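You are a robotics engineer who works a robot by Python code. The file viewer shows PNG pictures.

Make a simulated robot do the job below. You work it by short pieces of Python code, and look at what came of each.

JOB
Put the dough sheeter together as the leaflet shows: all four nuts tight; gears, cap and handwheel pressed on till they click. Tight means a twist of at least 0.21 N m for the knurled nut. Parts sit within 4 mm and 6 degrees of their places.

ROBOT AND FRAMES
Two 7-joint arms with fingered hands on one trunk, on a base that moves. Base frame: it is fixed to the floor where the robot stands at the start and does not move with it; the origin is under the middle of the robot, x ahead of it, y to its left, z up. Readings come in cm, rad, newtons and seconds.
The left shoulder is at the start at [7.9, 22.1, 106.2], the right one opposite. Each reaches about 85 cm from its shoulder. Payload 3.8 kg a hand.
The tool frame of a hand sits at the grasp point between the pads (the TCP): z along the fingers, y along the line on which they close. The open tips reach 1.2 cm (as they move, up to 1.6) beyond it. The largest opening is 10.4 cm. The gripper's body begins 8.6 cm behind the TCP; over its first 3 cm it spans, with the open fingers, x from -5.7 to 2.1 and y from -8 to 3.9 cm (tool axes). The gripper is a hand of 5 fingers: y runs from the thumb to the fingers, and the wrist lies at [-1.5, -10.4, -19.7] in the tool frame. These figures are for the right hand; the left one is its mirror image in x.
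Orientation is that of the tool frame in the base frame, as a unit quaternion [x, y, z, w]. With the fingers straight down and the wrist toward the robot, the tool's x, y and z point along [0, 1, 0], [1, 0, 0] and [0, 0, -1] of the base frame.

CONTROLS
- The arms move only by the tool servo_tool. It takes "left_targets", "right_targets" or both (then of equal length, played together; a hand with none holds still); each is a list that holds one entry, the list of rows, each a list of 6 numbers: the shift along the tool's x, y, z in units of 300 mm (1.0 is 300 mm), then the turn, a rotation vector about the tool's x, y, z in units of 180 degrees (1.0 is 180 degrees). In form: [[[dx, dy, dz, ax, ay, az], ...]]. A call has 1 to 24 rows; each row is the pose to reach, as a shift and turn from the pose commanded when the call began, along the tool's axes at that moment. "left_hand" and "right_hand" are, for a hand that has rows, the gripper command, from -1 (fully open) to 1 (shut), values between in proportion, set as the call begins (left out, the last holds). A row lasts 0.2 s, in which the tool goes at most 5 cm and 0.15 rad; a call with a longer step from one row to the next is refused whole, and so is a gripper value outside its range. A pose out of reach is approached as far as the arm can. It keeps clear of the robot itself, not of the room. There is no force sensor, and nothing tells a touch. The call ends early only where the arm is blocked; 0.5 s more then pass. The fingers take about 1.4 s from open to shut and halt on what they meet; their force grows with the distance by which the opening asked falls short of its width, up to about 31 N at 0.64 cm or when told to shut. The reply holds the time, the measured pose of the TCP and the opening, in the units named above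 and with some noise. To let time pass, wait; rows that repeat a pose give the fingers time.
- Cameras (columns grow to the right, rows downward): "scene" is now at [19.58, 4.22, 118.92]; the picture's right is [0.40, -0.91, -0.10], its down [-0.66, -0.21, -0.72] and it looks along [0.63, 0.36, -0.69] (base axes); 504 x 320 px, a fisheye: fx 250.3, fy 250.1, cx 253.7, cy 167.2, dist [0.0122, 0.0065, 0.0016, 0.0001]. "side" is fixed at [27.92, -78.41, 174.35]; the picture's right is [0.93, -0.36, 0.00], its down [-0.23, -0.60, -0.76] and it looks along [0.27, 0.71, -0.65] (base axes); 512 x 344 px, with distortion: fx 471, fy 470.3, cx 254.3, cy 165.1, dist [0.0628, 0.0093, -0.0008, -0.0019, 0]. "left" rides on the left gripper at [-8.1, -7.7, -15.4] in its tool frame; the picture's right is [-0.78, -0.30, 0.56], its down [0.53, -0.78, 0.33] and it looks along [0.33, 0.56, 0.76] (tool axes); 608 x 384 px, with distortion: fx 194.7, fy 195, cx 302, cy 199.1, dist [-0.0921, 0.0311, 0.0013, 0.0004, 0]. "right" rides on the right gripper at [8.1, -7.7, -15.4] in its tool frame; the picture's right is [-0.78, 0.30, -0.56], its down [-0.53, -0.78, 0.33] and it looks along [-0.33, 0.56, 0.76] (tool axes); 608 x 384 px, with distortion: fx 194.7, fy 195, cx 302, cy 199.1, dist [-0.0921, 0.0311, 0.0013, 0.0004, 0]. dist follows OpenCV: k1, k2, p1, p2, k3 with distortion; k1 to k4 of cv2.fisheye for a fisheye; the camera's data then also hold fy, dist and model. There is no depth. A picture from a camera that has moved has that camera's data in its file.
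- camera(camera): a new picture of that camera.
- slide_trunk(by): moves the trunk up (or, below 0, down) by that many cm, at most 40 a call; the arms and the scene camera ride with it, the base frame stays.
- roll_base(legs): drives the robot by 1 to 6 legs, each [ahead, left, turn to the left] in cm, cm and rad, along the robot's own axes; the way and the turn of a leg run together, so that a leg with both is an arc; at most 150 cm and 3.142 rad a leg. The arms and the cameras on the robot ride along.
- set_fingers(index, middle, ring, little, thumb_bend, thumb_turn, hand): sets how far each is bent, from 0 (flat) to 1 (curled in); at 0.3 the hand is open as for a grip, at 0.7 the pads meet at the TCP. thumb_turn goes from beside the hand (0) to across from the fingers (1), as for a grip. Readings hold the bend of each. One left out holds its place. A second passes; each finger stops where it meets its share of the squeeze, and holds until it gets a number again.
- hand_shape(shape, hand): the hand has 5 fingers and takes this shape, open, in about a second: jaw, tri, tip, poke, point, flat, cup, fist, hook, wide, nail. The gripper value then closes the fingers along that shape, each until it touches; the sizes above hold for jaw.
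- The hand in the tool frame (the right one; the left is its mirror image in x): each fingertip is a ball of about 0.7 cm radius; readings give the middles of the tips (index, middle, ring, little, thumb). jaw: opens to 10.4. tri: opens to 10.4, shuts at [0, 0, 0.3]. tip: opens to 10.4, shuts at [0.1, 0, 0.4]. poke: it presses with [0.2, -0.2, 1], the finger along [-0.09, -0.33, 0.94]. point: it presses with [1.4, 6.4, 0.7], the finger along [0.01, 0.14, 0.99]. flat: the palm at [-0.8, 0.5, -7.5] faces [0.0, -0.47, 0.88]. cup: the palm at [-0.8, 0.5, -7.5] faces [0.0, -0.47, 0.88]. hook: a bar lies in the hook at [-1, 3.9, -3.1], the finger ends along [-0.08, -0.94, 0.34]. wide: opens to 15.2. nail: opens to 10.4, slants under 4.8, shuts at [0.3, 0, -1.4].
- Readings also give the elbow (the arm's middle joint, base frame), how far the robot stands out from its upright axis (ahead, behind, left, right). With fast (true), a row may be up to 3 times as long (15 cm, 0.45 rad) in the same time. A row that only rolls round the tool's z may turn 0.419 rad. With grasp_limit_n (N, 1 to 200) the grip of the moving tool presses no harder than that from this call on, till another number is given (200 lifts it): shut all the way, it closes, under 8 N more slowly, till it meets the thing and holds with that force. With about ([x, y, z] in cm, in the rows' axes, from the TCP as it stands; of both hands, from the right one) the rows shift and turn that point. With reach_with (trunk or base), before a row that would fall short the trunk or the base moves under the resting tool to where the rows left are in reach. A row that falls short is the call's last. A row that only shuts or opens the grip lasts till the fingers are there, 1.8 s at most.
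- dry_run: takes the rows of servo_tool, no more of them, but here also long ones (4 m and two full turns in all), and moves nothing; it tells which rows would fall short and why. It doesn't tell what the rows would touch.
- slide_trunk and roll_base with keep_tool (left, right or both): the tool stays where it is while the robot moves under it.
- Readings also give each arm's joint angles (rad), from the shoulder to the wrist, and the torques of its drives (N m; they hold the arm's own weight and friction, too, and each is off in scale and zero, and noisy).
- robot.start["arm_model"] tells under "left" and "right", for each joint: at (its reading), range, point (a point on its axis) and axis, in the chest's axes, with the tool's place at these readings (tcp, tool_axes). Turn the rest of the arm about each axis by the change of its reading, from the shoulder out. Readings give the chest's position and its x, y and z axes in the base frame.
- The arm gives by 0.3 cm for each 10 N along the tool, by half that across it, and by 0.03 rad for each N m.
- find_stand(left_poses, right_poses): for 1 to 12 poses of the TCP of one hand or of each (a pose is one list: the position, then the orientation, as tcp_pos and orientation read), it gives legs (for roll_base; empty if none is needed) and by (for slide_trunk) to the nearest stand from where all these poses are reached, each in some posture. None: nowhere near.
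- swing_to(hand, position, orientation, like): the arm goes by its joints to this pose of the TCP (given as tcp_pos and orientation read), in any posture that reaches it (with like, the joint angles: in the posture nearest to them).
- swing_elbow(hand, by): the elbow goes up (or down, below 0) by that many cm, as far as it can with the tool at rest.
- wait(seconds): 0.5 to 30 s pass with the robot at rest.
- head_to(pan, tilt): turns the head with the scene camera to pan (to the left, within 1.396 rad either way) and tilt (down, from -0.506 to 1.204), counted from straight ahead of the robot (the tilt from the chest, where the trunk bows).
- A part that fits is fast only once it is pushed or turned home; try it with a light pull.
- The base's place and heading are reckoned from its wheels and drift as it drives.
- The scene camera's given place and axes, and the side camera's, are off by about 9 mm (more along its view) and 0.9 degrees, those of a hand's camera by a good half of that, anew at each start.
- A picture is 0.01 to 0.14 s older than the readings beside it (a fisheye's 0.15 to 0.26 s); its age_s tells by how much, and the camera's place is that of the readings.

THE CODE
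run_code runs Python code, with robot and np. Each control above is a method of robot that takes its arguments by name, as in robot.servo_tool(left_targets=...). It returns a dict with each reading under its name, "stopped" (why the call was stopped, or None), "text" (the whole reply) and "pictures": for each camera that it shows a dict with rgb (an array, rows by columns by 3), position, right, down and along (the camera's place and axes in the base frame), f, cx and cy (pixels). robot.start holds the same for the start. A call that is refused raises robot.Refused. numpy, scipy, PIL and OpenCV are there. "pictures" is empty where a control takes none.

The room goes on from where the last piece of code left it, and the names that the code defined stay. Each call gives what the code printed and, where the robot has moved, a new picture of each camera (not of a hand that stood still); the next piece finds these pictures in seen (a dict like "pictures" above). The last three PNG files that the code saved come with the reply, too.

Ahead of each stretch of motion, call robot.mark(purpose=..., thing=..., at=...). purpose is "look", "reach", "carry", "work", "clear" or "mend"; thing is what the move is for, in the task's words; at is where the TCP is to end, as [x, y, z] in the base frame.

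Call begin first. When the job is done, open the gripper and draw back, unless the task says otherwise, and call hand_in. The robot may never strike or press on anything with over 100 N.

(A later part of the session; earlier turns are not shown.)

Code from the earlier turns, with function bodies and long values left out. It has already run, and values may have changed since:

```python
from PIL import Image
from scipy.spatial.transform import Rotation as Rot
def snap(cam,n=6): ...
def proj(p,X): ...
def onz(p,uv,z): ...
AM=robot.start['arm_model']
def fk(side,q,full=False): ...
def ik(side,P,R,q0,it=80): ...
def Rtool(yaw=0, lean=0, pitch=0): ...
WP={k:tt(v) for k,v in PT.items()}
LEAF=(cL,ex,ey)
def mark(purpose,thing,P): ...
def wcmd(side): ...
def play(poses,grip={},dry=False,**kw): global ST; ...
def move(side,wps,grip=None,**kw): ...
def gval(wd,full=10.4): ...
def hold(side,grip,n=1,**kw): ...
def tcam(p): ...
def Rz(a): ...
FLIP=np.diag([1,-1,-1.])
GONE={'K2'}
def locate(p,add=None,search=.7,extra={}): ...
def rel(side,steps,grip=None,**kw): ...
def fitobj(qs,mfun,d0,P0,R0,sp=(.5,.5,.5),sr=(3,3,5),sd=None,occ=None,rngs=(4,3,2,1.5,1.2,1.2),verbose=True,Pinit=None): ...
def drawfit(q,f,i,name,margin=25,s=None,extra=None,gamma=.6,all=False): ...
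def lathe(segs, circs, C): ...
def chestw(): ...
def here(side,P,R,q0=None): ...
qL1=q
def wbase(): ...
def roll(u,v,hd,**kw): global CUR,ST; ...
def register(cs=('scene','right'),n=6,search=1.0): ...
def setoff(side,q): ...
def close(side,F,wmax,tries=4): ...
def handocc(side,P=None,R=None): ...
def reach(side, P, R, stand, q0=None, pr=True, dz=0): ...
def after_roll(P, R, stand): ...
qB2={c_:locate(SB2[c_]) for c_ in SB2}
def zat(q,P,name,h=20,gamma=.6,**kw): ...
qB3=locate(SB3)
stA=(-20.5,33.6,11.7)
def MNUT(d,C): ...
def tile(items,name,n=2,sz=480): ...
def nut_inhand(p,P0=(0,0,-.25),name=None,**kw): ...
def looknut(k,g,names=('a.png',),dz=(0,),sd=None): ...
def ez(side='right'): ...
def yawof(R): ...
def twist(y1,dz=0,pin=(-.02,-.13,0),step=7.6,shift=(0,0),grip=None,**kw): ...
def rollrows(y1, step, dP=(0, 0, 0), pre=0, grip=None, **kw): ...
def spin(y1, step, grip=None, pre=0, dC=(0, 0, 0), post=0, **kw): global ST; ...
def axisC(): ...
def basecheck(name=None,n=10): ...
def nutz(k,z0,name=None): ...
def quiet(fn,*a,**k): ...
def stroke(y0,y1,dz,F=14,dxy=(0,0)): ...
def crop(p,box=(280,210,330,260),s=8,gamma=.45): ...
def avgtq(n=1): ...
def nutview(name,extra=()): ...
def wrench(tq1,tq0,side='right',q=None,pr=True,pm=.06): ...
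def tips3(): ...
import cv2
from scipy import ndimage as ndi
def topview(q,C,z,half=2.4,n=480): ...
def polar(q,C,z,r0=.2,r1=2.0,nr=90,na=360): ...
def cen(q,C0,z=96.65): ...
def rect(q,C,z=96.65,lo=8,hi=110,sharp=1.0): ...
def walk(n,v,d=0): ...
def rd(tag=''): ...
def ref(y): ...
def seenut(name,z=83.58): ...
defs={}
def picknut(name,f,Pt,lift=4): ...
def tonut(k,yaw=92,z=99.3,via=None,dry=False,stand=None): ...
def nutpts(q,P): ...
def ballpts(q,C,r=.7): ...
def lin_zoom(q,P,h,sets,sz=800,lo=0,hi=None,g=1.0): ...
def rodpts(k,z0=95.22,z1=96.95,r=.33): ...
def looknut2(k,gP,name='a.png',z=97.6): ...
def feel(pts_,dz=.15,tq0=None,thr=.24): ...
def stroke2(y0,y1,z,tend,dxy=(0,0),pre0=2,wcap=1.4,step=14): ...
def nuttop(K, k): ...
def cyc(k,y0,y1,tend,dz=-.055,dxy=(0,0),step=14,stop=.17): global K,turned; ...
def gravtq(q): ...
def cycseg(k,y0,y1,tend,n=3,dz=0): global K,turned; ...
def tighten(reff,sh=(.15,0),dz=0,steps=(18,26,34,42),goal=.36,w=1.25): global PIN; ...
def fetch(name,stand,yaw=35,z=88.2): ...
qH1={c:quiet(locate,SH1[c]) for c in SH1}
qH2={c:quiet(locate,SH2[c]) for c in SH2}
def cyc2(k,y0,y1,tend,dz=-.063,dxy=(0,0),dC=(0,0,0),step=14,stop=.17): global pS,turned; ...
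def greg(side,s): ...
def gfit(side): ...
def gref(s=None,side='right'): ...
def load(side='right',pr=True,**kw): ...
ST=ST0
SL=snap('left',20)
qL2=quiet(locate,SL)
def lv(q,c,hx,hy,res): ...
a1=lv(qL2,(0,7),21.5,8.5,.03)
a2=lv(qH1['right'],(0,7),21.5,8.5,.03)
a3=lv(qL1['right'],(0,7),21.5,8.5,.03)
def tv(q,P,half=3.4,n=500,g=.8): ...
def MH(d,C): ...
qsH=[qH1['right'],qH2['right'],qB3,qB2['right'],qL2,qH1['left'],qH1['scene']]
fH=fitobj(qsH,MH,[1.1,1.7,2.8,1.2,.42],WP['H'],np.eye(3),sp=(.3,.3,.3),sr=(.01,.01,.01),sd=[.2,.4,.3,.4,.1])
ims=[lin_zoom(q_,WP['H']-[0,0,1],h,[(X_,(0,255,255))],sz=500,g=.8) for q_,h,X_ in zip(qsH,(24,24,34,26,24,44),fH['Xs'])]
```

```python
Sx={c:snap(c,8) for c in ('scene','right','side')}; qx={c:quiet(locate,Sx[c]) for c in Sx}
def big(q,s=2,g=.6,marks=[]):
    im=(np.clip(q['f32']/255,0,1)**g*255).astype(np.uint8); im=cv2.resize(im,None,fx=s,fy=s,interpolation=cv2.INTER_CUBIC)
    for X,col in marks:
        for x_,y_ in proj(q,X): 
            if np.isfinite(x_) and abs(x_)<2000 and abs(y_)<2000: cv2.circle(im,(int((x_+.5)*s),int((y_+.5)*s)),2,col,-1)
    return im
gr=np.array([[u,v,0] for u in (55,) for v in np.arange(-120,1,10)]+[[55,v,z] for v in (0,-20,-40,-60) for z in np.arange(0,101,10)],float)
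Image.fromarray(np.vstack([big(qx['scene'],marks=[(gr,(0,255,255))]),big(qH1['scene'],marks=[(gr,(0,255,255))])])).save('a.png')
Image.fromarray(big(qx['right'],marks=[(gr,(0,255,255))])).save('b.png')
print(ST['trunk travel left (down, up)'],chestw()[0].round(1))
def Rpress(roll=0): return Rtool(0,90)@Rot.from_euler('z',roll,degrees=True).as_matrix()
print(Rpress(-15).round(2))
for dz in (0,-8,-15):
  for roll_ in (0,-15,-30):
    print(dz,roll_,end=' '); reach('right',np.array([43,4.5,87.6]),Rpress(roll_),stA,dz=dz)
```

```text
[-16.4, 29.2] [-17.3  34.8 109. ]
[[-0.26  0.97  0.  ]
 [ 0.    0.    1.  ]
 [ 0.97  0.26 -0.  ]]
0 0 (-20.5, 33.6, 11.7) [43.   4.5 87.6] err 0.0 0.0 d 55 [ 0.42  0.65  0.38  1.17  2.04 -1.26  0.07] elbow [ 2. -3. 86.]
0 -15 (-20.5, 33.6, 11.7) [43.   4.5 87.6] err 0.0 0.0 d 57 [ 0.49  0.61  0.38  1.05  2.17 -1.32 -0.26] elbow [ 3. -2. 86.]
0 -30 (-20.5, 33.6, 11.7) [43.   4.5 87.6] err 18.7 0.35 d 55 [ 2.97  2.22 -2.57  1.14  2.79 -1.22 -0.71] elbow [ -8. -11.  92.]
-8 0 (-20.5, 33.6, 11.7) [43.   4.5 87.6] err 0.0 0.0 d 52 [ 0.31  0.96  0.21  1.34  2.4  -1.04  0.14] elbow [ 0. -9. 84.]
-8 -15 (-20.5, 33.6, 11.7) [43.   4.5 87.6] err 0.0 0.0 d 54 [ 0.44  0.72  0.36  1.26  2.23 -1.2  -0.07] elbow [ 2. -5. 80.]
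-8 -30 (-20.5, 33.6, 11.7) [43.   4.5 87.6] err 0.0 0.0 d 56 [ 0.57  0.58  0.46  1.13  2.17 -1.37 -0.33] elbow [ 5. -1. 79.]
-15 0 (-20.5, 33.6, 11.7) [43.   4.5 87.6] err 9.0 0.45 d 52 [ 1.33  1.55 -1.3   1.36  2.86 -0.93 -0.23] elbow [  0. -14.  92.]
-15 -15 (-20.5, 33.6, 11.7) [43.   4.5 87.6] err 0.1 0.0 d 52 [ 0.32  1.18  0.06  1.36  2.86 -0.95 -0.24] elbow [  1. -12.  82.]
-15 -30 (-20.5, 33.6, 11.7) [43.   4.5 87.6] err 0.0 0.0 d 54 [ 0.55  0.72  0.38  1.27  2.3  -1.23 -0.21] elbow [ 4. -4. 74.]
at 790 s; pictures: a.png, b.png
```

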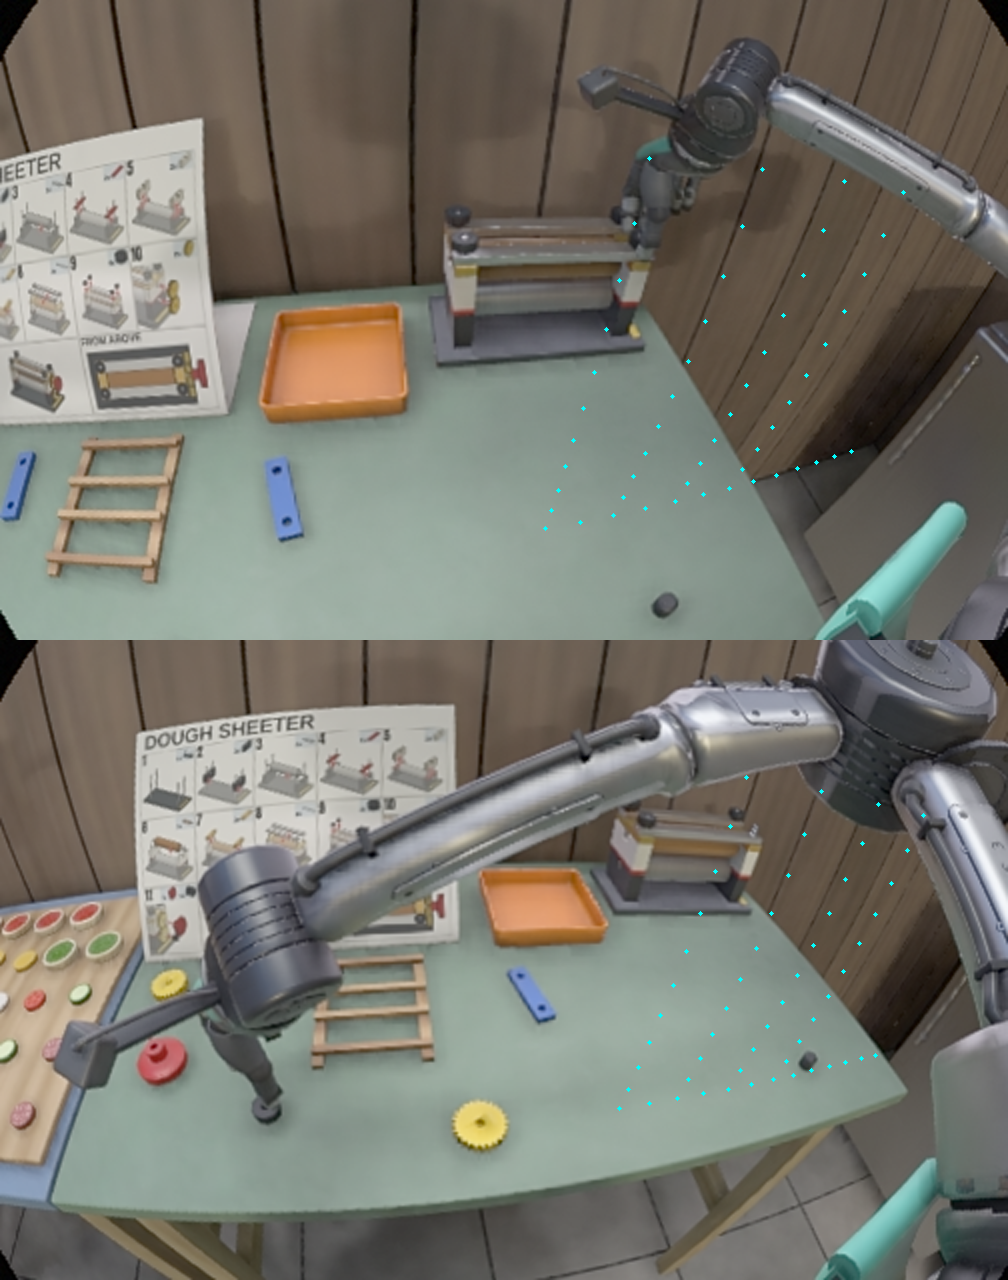

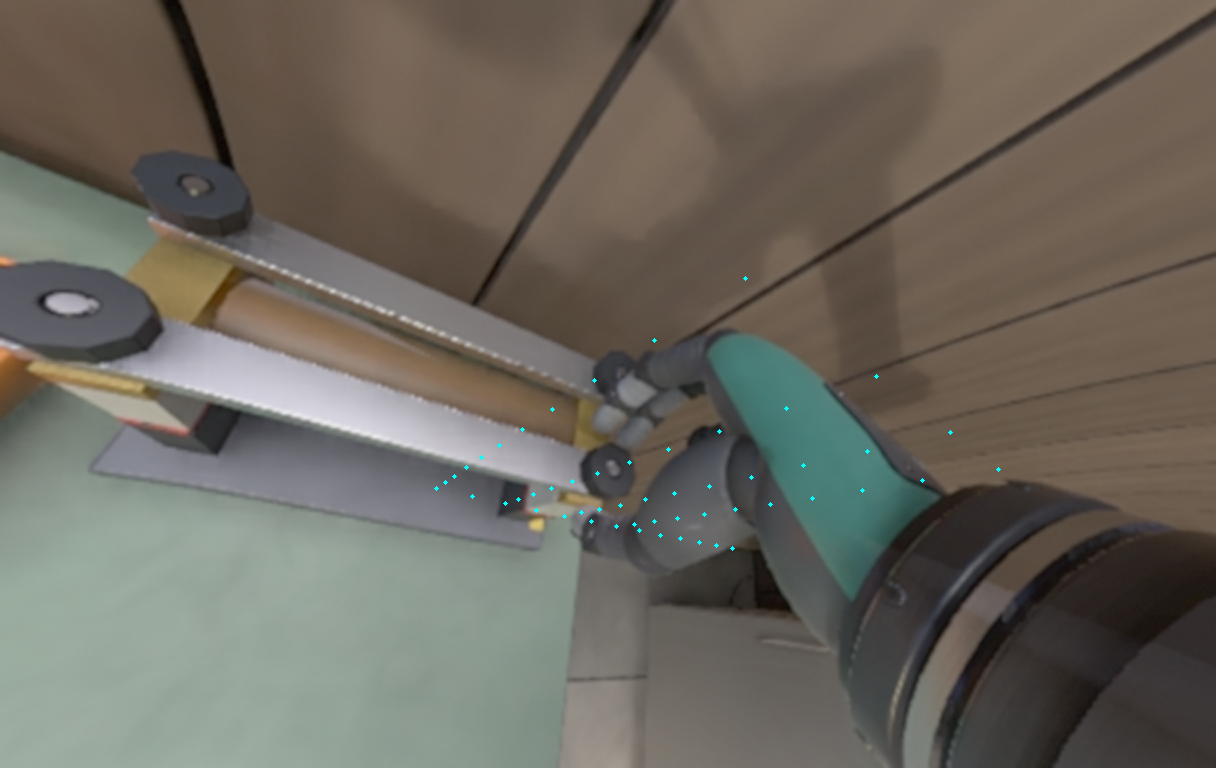

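```python
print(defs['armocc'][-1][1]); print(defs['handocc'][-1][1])
print('cabinet foot',onz(qx['scene'],(403,267),0).round(0))
def boxd(X,lo=(0,0,74),hi=(55,95,82.12)): 
    d=np.maximum(np.maximum(np.array(lo)-X,X-np.array(hi)),0); return np.linalg.norm(d,axis=-1)
def chest_at(stand,dz=0):
    pc,Rc=chestw(); b=wbase(); D=Rz(stand[2]-np.degrees(b[2])); return np.r_[stand[:2],dz]+D@(pc-np.r_[b[:2],0]),D@Rc
def armclear(pts_):
    s=np.linspace(0,1,12)[:,None]
    return min(boxd(pts_[1]+s*(pts_[3]-pts_[1])).min()-5.5,boxd(pts_[3])-7.5,boxd(pts_[3]+s*(pts_[5]-pts_[3])).min()-4,boxd(pts_[5])-5.5)
def manifold(side,P,R,stand,dz,q0,n=60,st=.06):
    pc,Rc=chest_at(stand,dz); Pl=Rc.T@(P-pc); Rl=Rc.T@R; rg=np.array(AM[side]['range']); out=[]
    q1,ep,er,_=ik(side,Pl,Rl,q0)
    if ep>.1 or er>.01: return out
    for sg in (1,-1):
        q=q1.copy(); prev=None
        for k in range(n):
            p,r,ax,pt=fk(side,q,True); J=np.vstack([np.cross(ax,p-pt).T/25,ax.T]); nv=np.linalg.svd(J)[2][-1]
            if prev is None: nv*=sg*np.sign(nv[2])
            elif nv@prev<0: nv=-nv
            prev=nv; q=q+st*nv
            for it in range(3):
                p,r,ax,pt=fk(side,q,True); J=np.vstack([np.cross(ax,p-pt).T/25,ax.T]); q=q+np.linalg.pinv(J)@np.r_[(Pl-p)/25,Rot.from_matrix(Rl@r.T).as_rotvec()]
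            mg=np.minimum(q-rg[:,0],rg[:,1]-q).min()
            if mg<0: break
            W=pc+pt@Rc.T; out.append((armclear(W),mg,q.copy(),W[3],np.linalg.norm(pt[5]-pt[1])))
    return out
qP=np.array([.42,.65,.38,1.17,2.04,-1.26,.07])
for dz in (5,0,-6,-12):
  for roll_ in (0,-10,-20):
    o=manifold('right',np.array([43,5.,87.6]),Rpress(roll_),stA,dz,qP); o=[x for x in o if x[1]>.15]
    if o: b=max(o,key=lambda x:x[0]); print(dz,roll_,'clear %.1f margin %.2f'%b[:2],b[2].round(2),b[3].round(0),round(b[4]))
```

```text
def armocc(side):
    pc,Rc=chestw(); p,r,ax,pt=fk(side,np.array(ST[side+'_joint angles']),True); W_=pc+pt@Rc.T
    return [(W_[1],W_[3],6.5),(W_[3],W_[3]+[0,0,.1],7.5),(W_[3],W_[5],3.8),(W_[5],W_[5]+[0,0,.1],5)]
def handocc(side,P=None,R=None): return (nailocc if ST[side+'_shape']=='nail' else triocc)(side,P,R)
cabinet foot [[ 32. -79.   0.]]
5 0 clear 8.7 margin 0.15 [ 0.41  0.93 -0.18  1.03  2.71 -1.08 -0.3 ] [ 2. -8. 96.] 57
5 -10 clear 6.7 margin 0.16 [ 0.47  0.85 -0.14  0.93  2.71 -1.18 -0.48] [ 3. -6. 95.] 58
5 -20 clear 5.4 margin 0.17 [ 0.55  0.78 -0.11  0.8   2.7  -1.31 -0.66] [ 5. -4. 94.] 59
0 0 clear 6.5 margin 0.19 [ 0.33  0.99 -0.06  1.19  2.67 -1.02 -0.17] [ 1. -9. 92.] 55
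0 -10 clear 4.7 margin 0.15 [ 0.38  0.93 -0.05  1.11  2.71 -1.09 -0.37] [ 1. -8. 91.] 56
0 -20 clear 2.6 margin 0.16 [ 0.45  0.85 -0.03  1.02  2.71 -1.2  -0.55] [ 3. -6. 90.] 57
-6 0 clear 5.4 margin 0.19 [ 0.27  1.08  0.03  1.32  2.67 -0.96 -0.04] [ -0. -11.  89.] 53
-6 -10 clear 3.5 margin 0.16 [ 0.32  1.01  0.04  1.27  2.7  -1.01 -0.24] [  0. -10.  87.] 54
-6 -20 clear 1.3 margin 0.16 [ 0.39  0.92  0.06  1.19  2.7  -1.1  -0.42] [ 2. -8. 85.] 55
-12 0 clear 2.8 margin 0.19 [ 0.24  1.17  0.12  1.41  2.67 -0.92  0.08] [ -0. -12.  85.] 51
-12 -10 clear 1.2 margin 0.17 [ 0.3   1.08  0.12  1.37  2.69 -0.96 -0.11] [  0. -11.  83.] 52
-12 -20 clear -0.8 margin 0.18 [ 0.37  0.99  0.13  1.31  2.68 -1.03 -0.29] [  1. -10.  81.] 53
at 790 s; pictures: none, as the robot has not moved
```

```python
def MG(d,C):
    r,h,rh=d
    return lathe([(r,-h,0,3)],[(r,0,1,44,1),(r,-h,-1,44,1),(rh,0,1,16,0)],C)
MG.vd=True; DG=[2.42,1.08,.42]
def fetch2(name,stand,yaw,z,w,thing,pitch=0,zg=83.3,first=None):
    PN=WP[name].copy(); Rp=Rtool(yaw,0,pitch); Ph=np.r_[PN[:2],z]
    reach('right',np.r_[PN[:2],zg],Rp,stand); Pa,Ra=after_roll(Ph,Rp,stand); print(Pa.round(1))
    P0,R0=wcmd('right')
    if first is None:
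        mid=np.r_[(P0[:2]*.45+Pa[:2]*.55)-[5,0],98.5]; first=[(P0+[0,0,3.6],R0,.6),(mid,Rtool(.45*yawof(R0)+.55*yawof(Ra)))]
    mark('reach',thing,np.r_[PN[:2],zg])
    move('right',first+[(Pa,Ra)],grip=gval(w) if w else None); roll(*stand)
def seeobj(name,mf,d,z,sd=None,margin=30):
    global SO,qO
    SO,qO=register(n=10,search=1.5); Pt,Rtt=setoff('right',qO['right'])
    f=fitobj([qO['right']],mf,d,np.r_[WP[name][:2],z],np.eye(3),occ=handocc('right',Pt,Rtt),sp=(.5,.5,.02),sr=(.01,.01,.01),rngs=(3,2,1.5,1.2,1),sd=sd)
    print(name,f['P'].round(2),'tool',Pt.round(2)); drawfit(qO['right'],f,0,'a.png',margin=margin,gamma=.6); return f,Pt
print(Rtool(0,0,-1.2).round(3))
stG1=(-39.5,41,12.3)
P0,R0=wcmd('right'); quiet(play,{'right':[(P0+[0,0,z],R0) for z in (1,2.6)]})
P0,R0=wcmd('right')
fetch2('G1',stG1,12,87.2,6.6,'first gear',first=[(P0+[-1,1,1.5],R0),(np.array([28.,28,98]),Rtool(0))])
f,Pt=seeobj('G1',MG,DG,83.2,sd=[.15,.15,.05])
```

```text
[[ 0.     1.     0.021]
 [ 1.     0.     0.   ]
 [ 0.     0.021 -1.   ]]
(-39.5, 41, 12.3) [ 5.9 53.6 83.3] err 0.0 0.0 d 38 [ 1.78  0.42 -1.72  2.03  0.85 -1.5   1.69] elbow [  1.  18. 107.]
[24.9 46.2 87.2]
right t 795.1 P [24.83 46.47 87.43] err [-0.06  0.27  0.23] [ 0.1  0.1 -0.3] w 6.59 q [ 2.2   0.34 -1.95  2.04  1.15 -1.29  1.81]
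roll [-16.98  10.7    0.01] None -> [-39.6  40.8] 12.8
stand shift [-0.151 -0.458 -0.006] {'scene': 4, 'right': 3}
 pnp scene 4 med 0.04 max 0.2 [ 0.03  0.09 -0.02] [0.2 0.2 3.9]
 pnp right 2 med 0.12 max 0.2 [-0.09  0.15  0.01] [2.4 2.4 1.6]
 off [ 0.14  0.28 -0.1 ] [-0.02 -0.05  0.23]
fit n [73] med 0.30 px dP [-0.08  0.15 -0.  ] dR [-0. -0. -0.] sd [0.02 0.02 0.02] [0. 0. 0.] d [2.26 1.21 0.42]
G1 [ 5.85 53.79 83.2 ] tool [ 5.93 53.98 87.4 ]
at 797 s; pictures: scene, right, left, side, a.png
```

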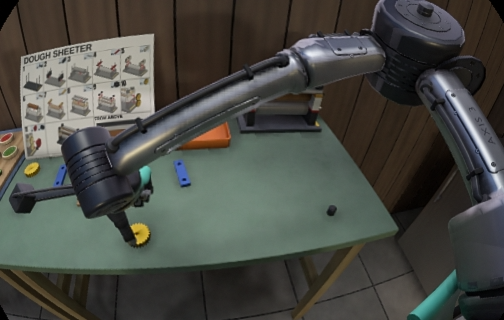

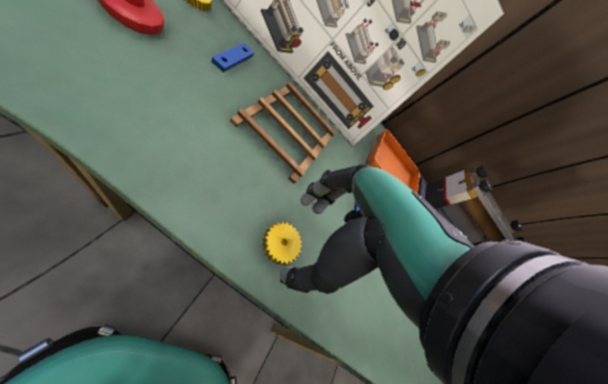

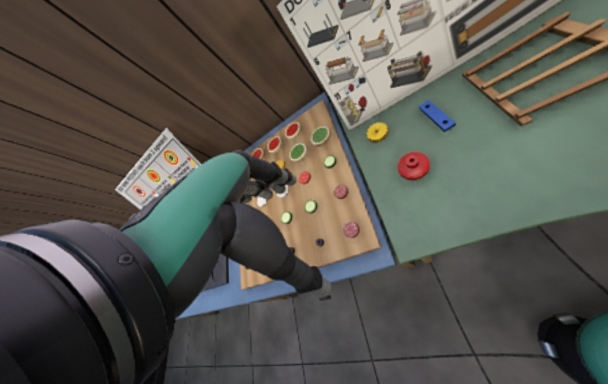

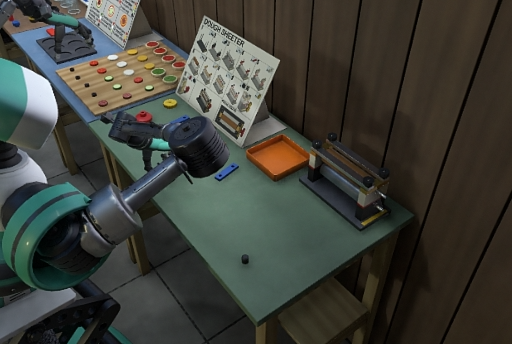

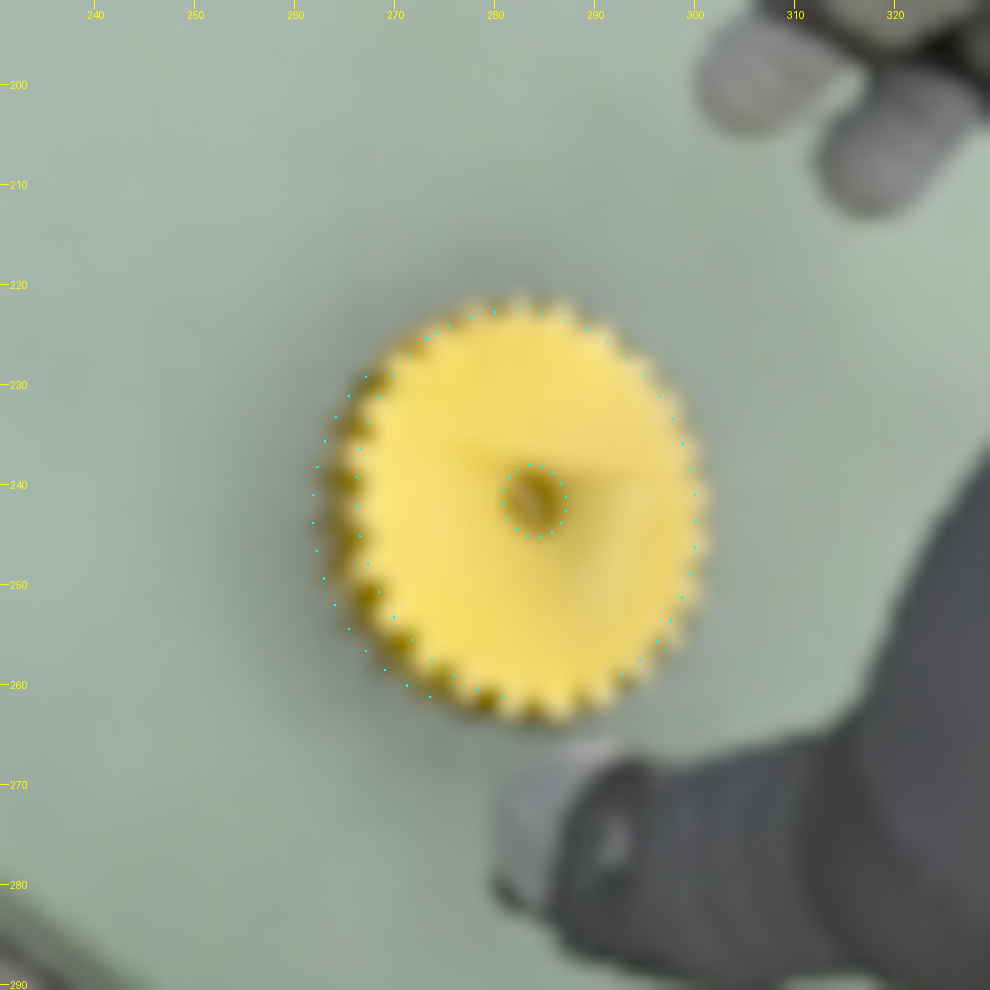

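```python
qg=quiet(locate,snap('right',24))
im=topview(qg,f['P'],83.2,3.1,800); im=(np.clip(im/np.percentile(im,99),0,1)**1.0*255).astype(np.uint8).copy()
for r_ in (2.1,2.5): cv2.circle(im,(400,400),int(r_*400/3.1),(0,160,255),1)
im2=topview(qg,f['P'],83.2,1.0,800); im2=(np.clip(im2/np.percentile(im2,99),0,1)**1.0*255).astype(np.uint8).copy(); cv2.circle(im2,(400,400),160,(0,160,255),1)
Image.fromarray(np.hstack([im,im2])).save('a.png')
def teeth(q,P,R,r0=2.15,r1=2.45,pr=True,Ns=range(18,28),mask=None):
    a=np.radians(np.arange(0,360,1.)); rr=np.linspace(r0,r1,4); X=P+(np.stack([np.outer(rr,np.cos(a)),np.outer(rr,np.sin(a)),0*np.outer(rr,a)],-1).reshape(-1,3))@R.T
    px=proj(q,X); I=np.stack([ndi.map_coordinates(q['f32'][...,k],[px[:,1],px[:,0]],order=3) for k in range(3)],-1).reshape(4,360,3).mean(0); s=I[:,0]+I[:,1]-I[:,2]; s=s-ndi.gaussian_filter1d(s,10,mode='wrap')
    if mask is not None: s=s*mask(np.degrees(a))
    c={n:(s*np.exp(1j*n*a)).mean() for n in Ns}
    if pr: print({n:round(abs(v),1) for n,v in c.items()})
    return c
c=teeth(qg,f['P'],np.eye(3)); print(ST['right_fingertips'])
```

```text
{18: np.float64(0.7), 19: np.float64(1.7), 20: np.float64(0.4), 21: np.float64(0.9), 22: np.float64(0.9), 23: np.float64(4.2), 24: np.float64(10.5), 25: np.float64(3.1), 26: np.float64(0.2), 27: np.float64(0.3)}
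[[0.89, 4.01, 0.38], [-0.91, 4.01, 0.4], [-2.51, -0.7, -5.5], [-3.61, -0.84, -6.15], [0.05, -4.05, 0.32]]
at 797 s; pictures: a.png
```

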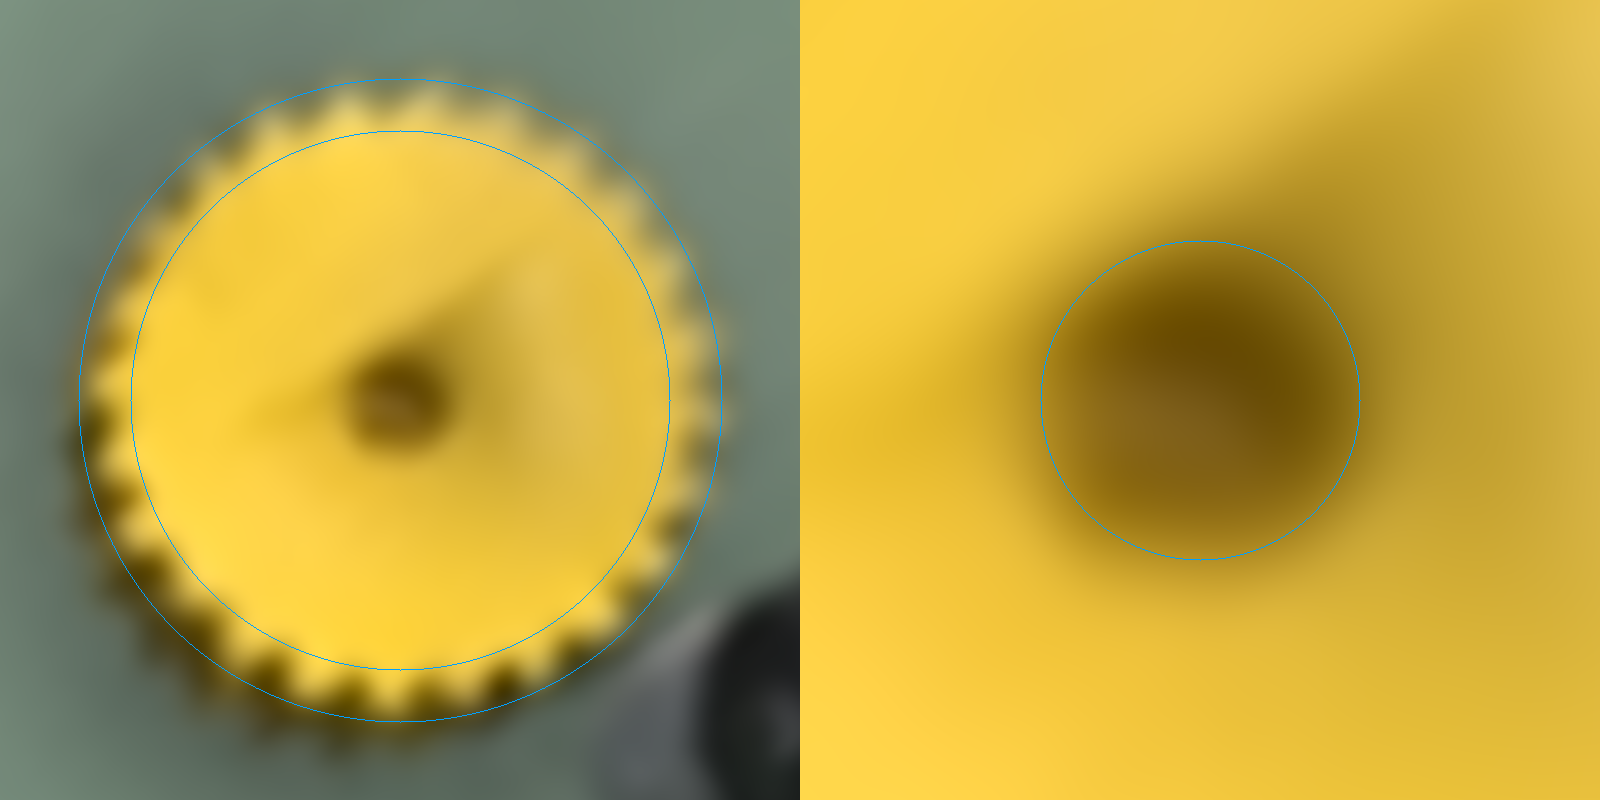

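```python
DG=[2.3,1.08,.41]
def pickdisc(name,f,Pt,z=83.25,pitch=-1.0,F=14,wmax=5.2,dy=.05):
    Pc,Rc=wcmd('right'); R1=Rtool(yawof(Rc),0,pitch); tgt=np.r_[f['P'][:2]+dy*Rc[:2,1],z]; P1=Pc+tgt-Pt
    move('right',[(P1+[0,0,1.5],R1),(P1,R1,.4)],nmin=4); load()
    close('right',F,wmax); load(); GONE.add(name)
pickdisc('G1',f,Pt)
def obj_inhand(mf,d,P0,R0=None,name='a.png',n=12,margin=24,**kw):
    p=snap('right',n); qq=tcam(p); f_=fitobj([qq],mf,d,np.array(P0,float),FLIP if R0 is None else R0,occ=handocc('right'),**{**dict(sp=(.2,.2,.1),sr=(3,3,.01),rngs=(3,2,1.5,1.2,1)),**kw})
    print(' in tool',f_['P'].round(2),'axis',np.degrees(f_['R'][:2,2]).round(1)); f_['p']=p
    if name: drawfit(qq,f_,0,name,margin=margin,gamma=.6)
    return f_
g0=obj_inhand(MG,DG,(0,0,.05))
```

```text
right t 798.5 P [ 6.1  53.55 83.31] err [ 0.34  0.03 -0.04] [0.  0.2 0.1] w 6.59 q [ 2.13  0.32 -2.01  2.04  1.02 -1.27  1.88]
  tool F [-0.2 -0.2 -0.7] twist cw 0.03 +- 0.06 res [ 0.2  0.7 -0.3  0.5 -0.2  0.2  0.1]
right t 800.4 P [ 6.11 53.53 83.34] err [ 0.35  0.01 -0.01] [0.  0.1 0.1] w 3.72 q [ 2.13  0.32 -2.01  2.04  1.02 -1.27  1.88]
[[0.97, 2.43, 0.39], [-0.91, 2.47, 0.38], [-2.48, -0.66, -5.96], [-3.49, -0.85, -6.66], [-0.05, -2.9, 0.27]]
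  tool F [-0.2 -0.4 -0.9] twist cw -0.03 +- 0.06 res [ 0.1 -0.2  0.1 -0.3  0.2  0.  -0. ]
fit n [48] med 0.44 px dP [ 0.01  0.19 -0.02] dR [ 0.3 -2.  -0. ] sd [0.04 0.04 0.08] [1.4 1.3 0. ] d 
 in tool [ 0.01 -0.19  0.07] axis [-2.   0.3]
at 800 s; pictures: scene, right, side, a.png
```

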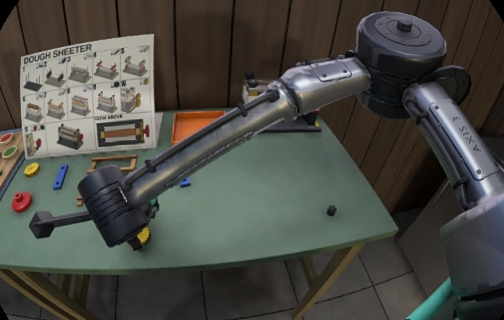

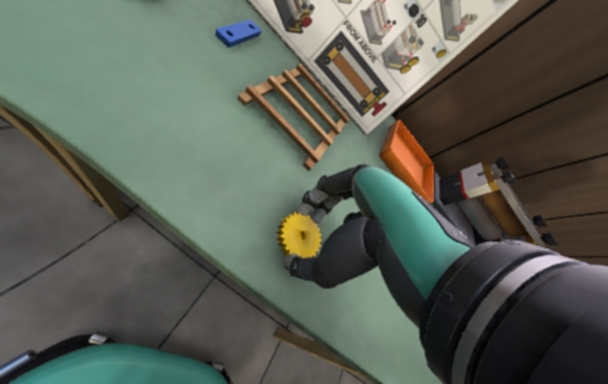

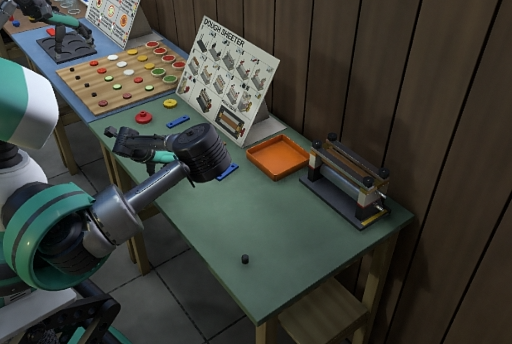

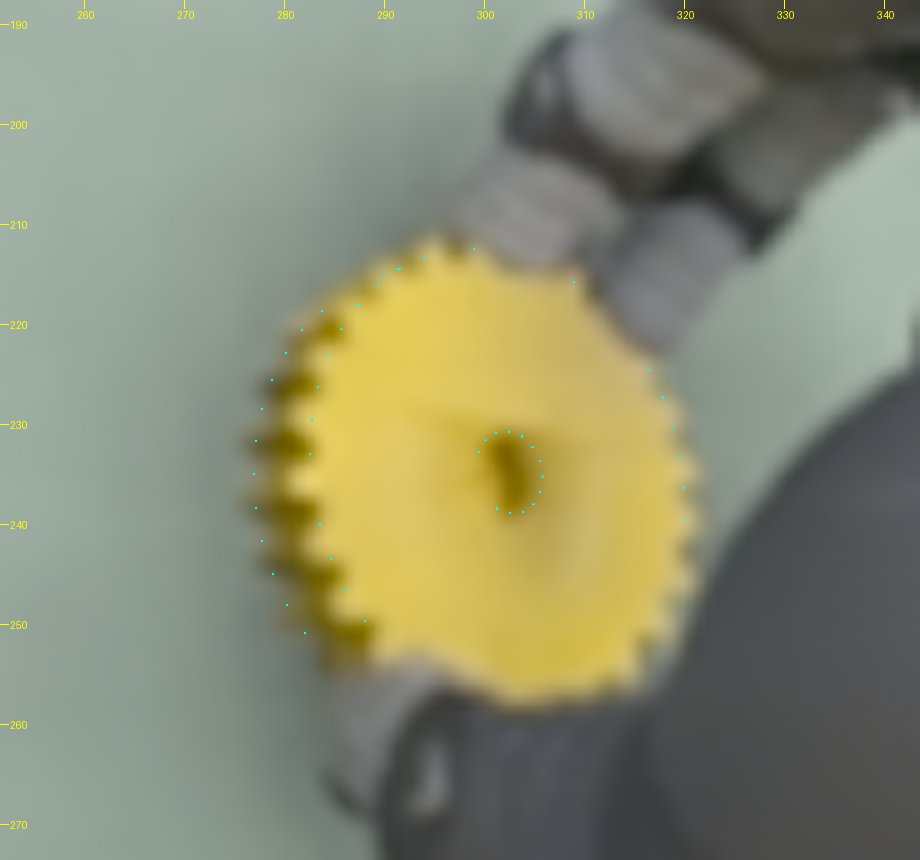

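```python
SH_LO=np.array([43.0,3.5,87.56]); SH_UP=np.array([43.0,3.5,92.34])
mark('carry','first gear',[43,5.0,87.56])
rel('right',[(0,0,.6),(0,0,1.8),(0,0,4),(0,0,6.5)]); rd()
gG=obj_inhand(MG,DG,(0,-.15,.07))
```

```text
right t 802.3 P [ 6.03 53.71 89.55] err [ 0.27  0.19 -0.3 ] [0.  0.1 0.1] w 3.72 q [ 2.21  0.36 -1.9   2.05  1.17 -1.32  1.78]
 802.3 y  12 z89.85 e[0.14 0.29 0.3 ] w3.72 (0.97 2.43 0.39) (-0.91 2.47 0.38) (-0.05 -2.90 0.27) [15.24, 1.14, 8.89, -3.08, -0.63, -0.3, 0.0]
fit n [48] med 0.37 px dP [ 0.06  0.08 -0.03] dR [0.4 0.  0. ] sd [0.04 0.04 0.08] [1.6 1.3 0. ] d 
 in tool [ 0.06 -0.23  0.1 ] axis [0.  0.4]
at 802 s; pictures: scene, right, side, a.png
```

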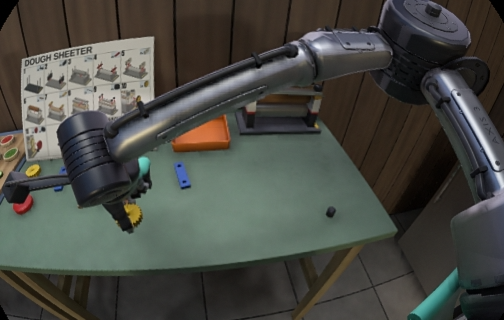

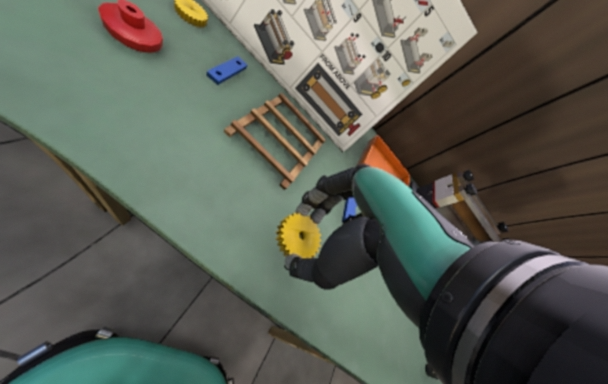

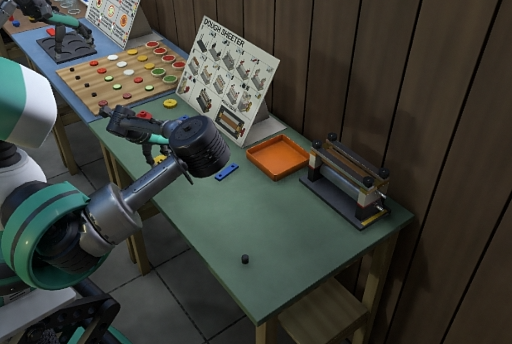

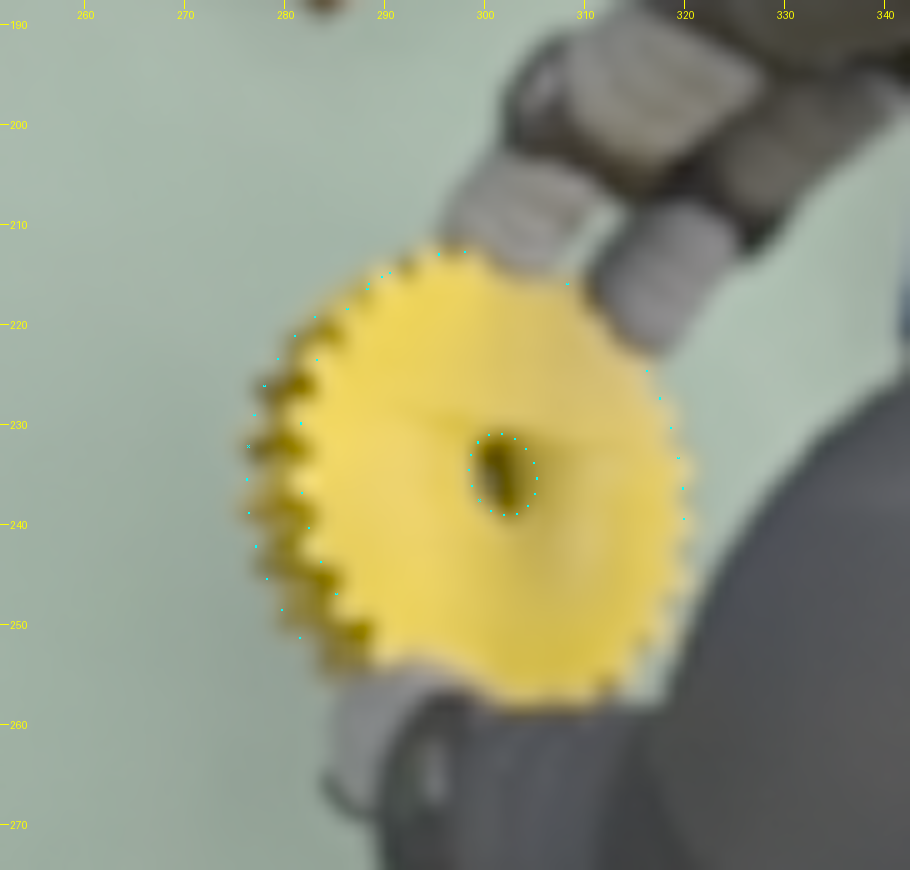

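```python
from scipy.spatial.transform import Slerp
def rmix(Ra,Rb,t): return Slerp([0,1],Rot.from_matrix([Ra,Rb]))(t).as_matrix()
def topress(Pw,Rw,stand=None,dry=False,via=(.35,.7),lift=(6,5)):
    Pa,Ra=after_roll(Pw,Rw,stand or stA); P0,R0=wcmd('right')
    wp=[(P0+(Pa-P0)*t+[0,0,l],rmix(R0,Ra,t*.9)) for t,l in zip(via,lift)]+[(Pa,Ra)]
    pc,Rc=chestw(); q=np.array(ST['right_joint angles'])
    if dry:
        for P_,R_ in wp: q=here('right',P_,R_,q)
    return move('right',wp,dry=dry)
topress(np.array([41.5,-3.5,97]),Rpress(-8),dry=True)
```

```text
right [11.7 36.3 98.4] err 0.0 0.0 d 30 [ 1.76  1.37 -1.33  2.32  1.26 -0.98  1.27] elbow [-13.  -5. 109.]
right [17.7 19.1 99.9] err 0.0 0.0 d 41 [ 1.91  1.75 -1.68  1.91  2.46 -0.64  0.09] elbow [-24.  -8. 108.]
right [22.8  4.4 97. ] err 0.0 0.0 d 56 [ 0.5   0.8   0.49  1.09  2.14 -1.41  0.07] elbow [-15.   1.  90.]
every row is in reach
right fingertips at the last pose, as now bent (base frame): [[72.9, -12.1, 98.1], [73.3, -12.0, 96.3], [72.7, -19.4, 94.3], [72.9, -19.8, 93.1], [68.1, -13.7, 96.5]]
at 802 s; pictures: scene, side
```

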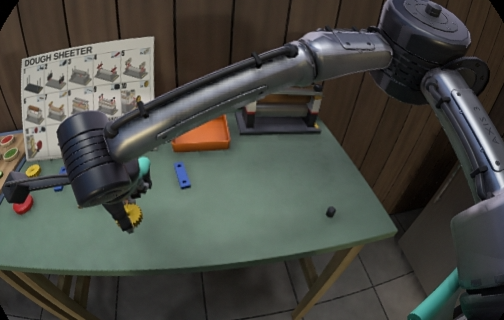

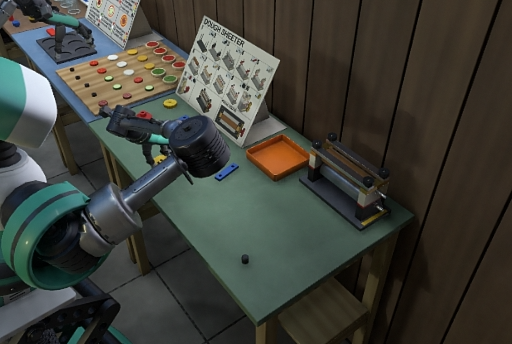

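```python
topress(np.array([41.5,-3.5,97]),Rpress(-8))
def elbow(side='right'):
    pc,Rc=chestw(); p,r,ax,pt=fk(side,np.array(ST[side+'_joint angles']),True); W=pc+pt@Rc.T; print('elbow',W[3].round(1),'wrist',W[5].round(1),'clear %.1f'%armclear(W),'chest',pc.round(1),np.round(ST[side+'_joint angles'],2)); return W
elbow(); rd(); gG2=obj_inhand(MG,DG,gG['P'])
```

```text
right t 807.7 P [23.02  4.48 96.93] err [ 0.2   0.09 -0.07] [ 0.3 -0.   0.2] w 3.72 q [ 0.54  0.78  0.52  1.08  2.08 -1.44  0.09]
elbow [-14.7   1.4  89.8] wrist [ 13.2 -15.6  93.8] clear 7.3 chest [-36.   41.5 108.7] [ 0.54  0.78  0.52  1.08  2.08 -1.44  0.09]
 807.7 y   1 z97.00 e[-0.1   0.19  0.09] w3.72 (0.97 2.43 0.39) (-0.91 2.47 0.38) (-0.05 -2.90 0.27) [11.2, 13.85, 5.23, 5.39, 1.25, 0.23, -0.04]
fit n [43] med 0.31 px dP [ 0.1  -0.04  0.02] dR [-1.2  1.2  0. ] sd [0.04 0.04 0.08] [1.4 1.2 0. ] d 
 in tool [ 0.16 -0.2   0.08] axis [ 1.2 -1.2]
at 808 s; pictures: scene, right, side, a.png
```

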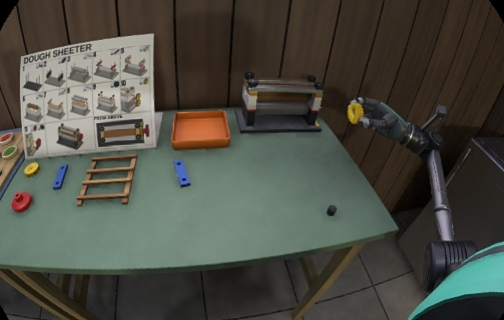

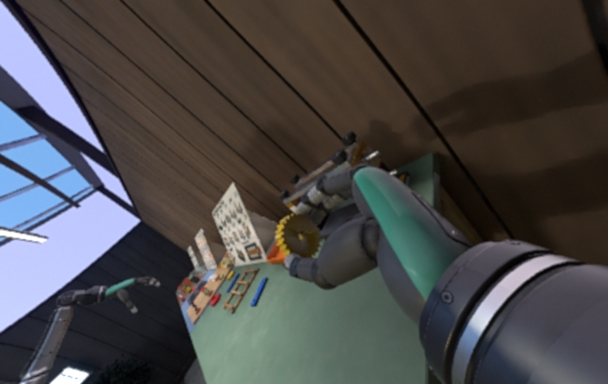

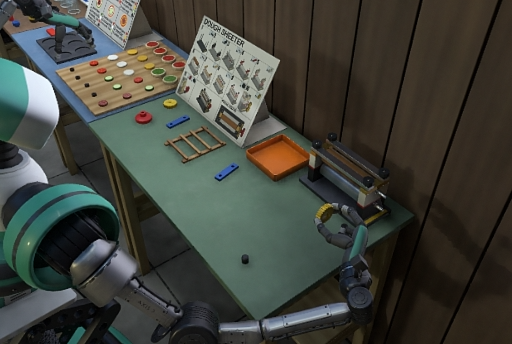

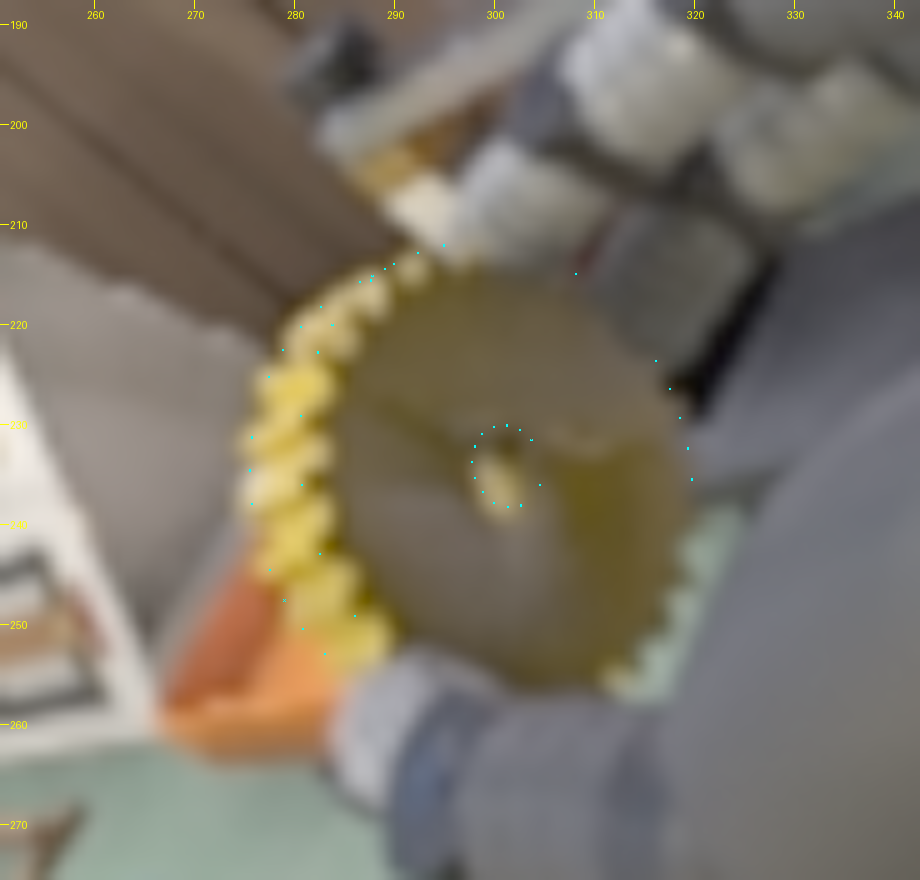

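```python
Sx={c:snap(c,8) for c in ('scene','right','side','left')}; qx={c:quiet(locate,Sx[c]) for c in Sx}
def plan(q,z,box=(-70,40,-40,100),res=.2):
    U,V=np.meshgrid(np.arange(box[1],box[0],-res),np.arange(box[3],box[2],-res),indexing='ij'); X=np.c_[U.ravel(),V.ravel(),np.full(U.size,z)]
    px=proj(q,X); d=X-q['position']; d/=np.linalg.norm(d,axis=1)[:,None]; bad=(d@np.array(q['along']))<.35; px[bad]=-10
    im=cv2.remap(q['f32'].astype(np.float32),px[:,0].reshape(U.shape).astype(np.float32),px[:,1].reshape(U.shape).astype(np.float32),cv2.INTER_LINEAR)
    im=(np.clip(im/255,0,1)**.5*255).astype(np.uint8).copy()
    for u in range(box[0],box[1]+1,10):
        for v in range(box[2],box[3]+1,10): cv2.circle(im,(int((box[3]-v)/res),int((box[1]-u)/res)),3 if (u==0 or v==0) else 1,(255,0,0),-1)
    return im
print(wbase().round(2))
Image.fromarray(np.vstack([np.hstack([plan(qx['scene'],0),plan(qx['left'],15)]),np.hstack([plan(qg,15),plan(qg,0)])])).save('a.png')
```

```text
[-39.65  40.68   0.22]
at 808 s; pictures: a.png
```

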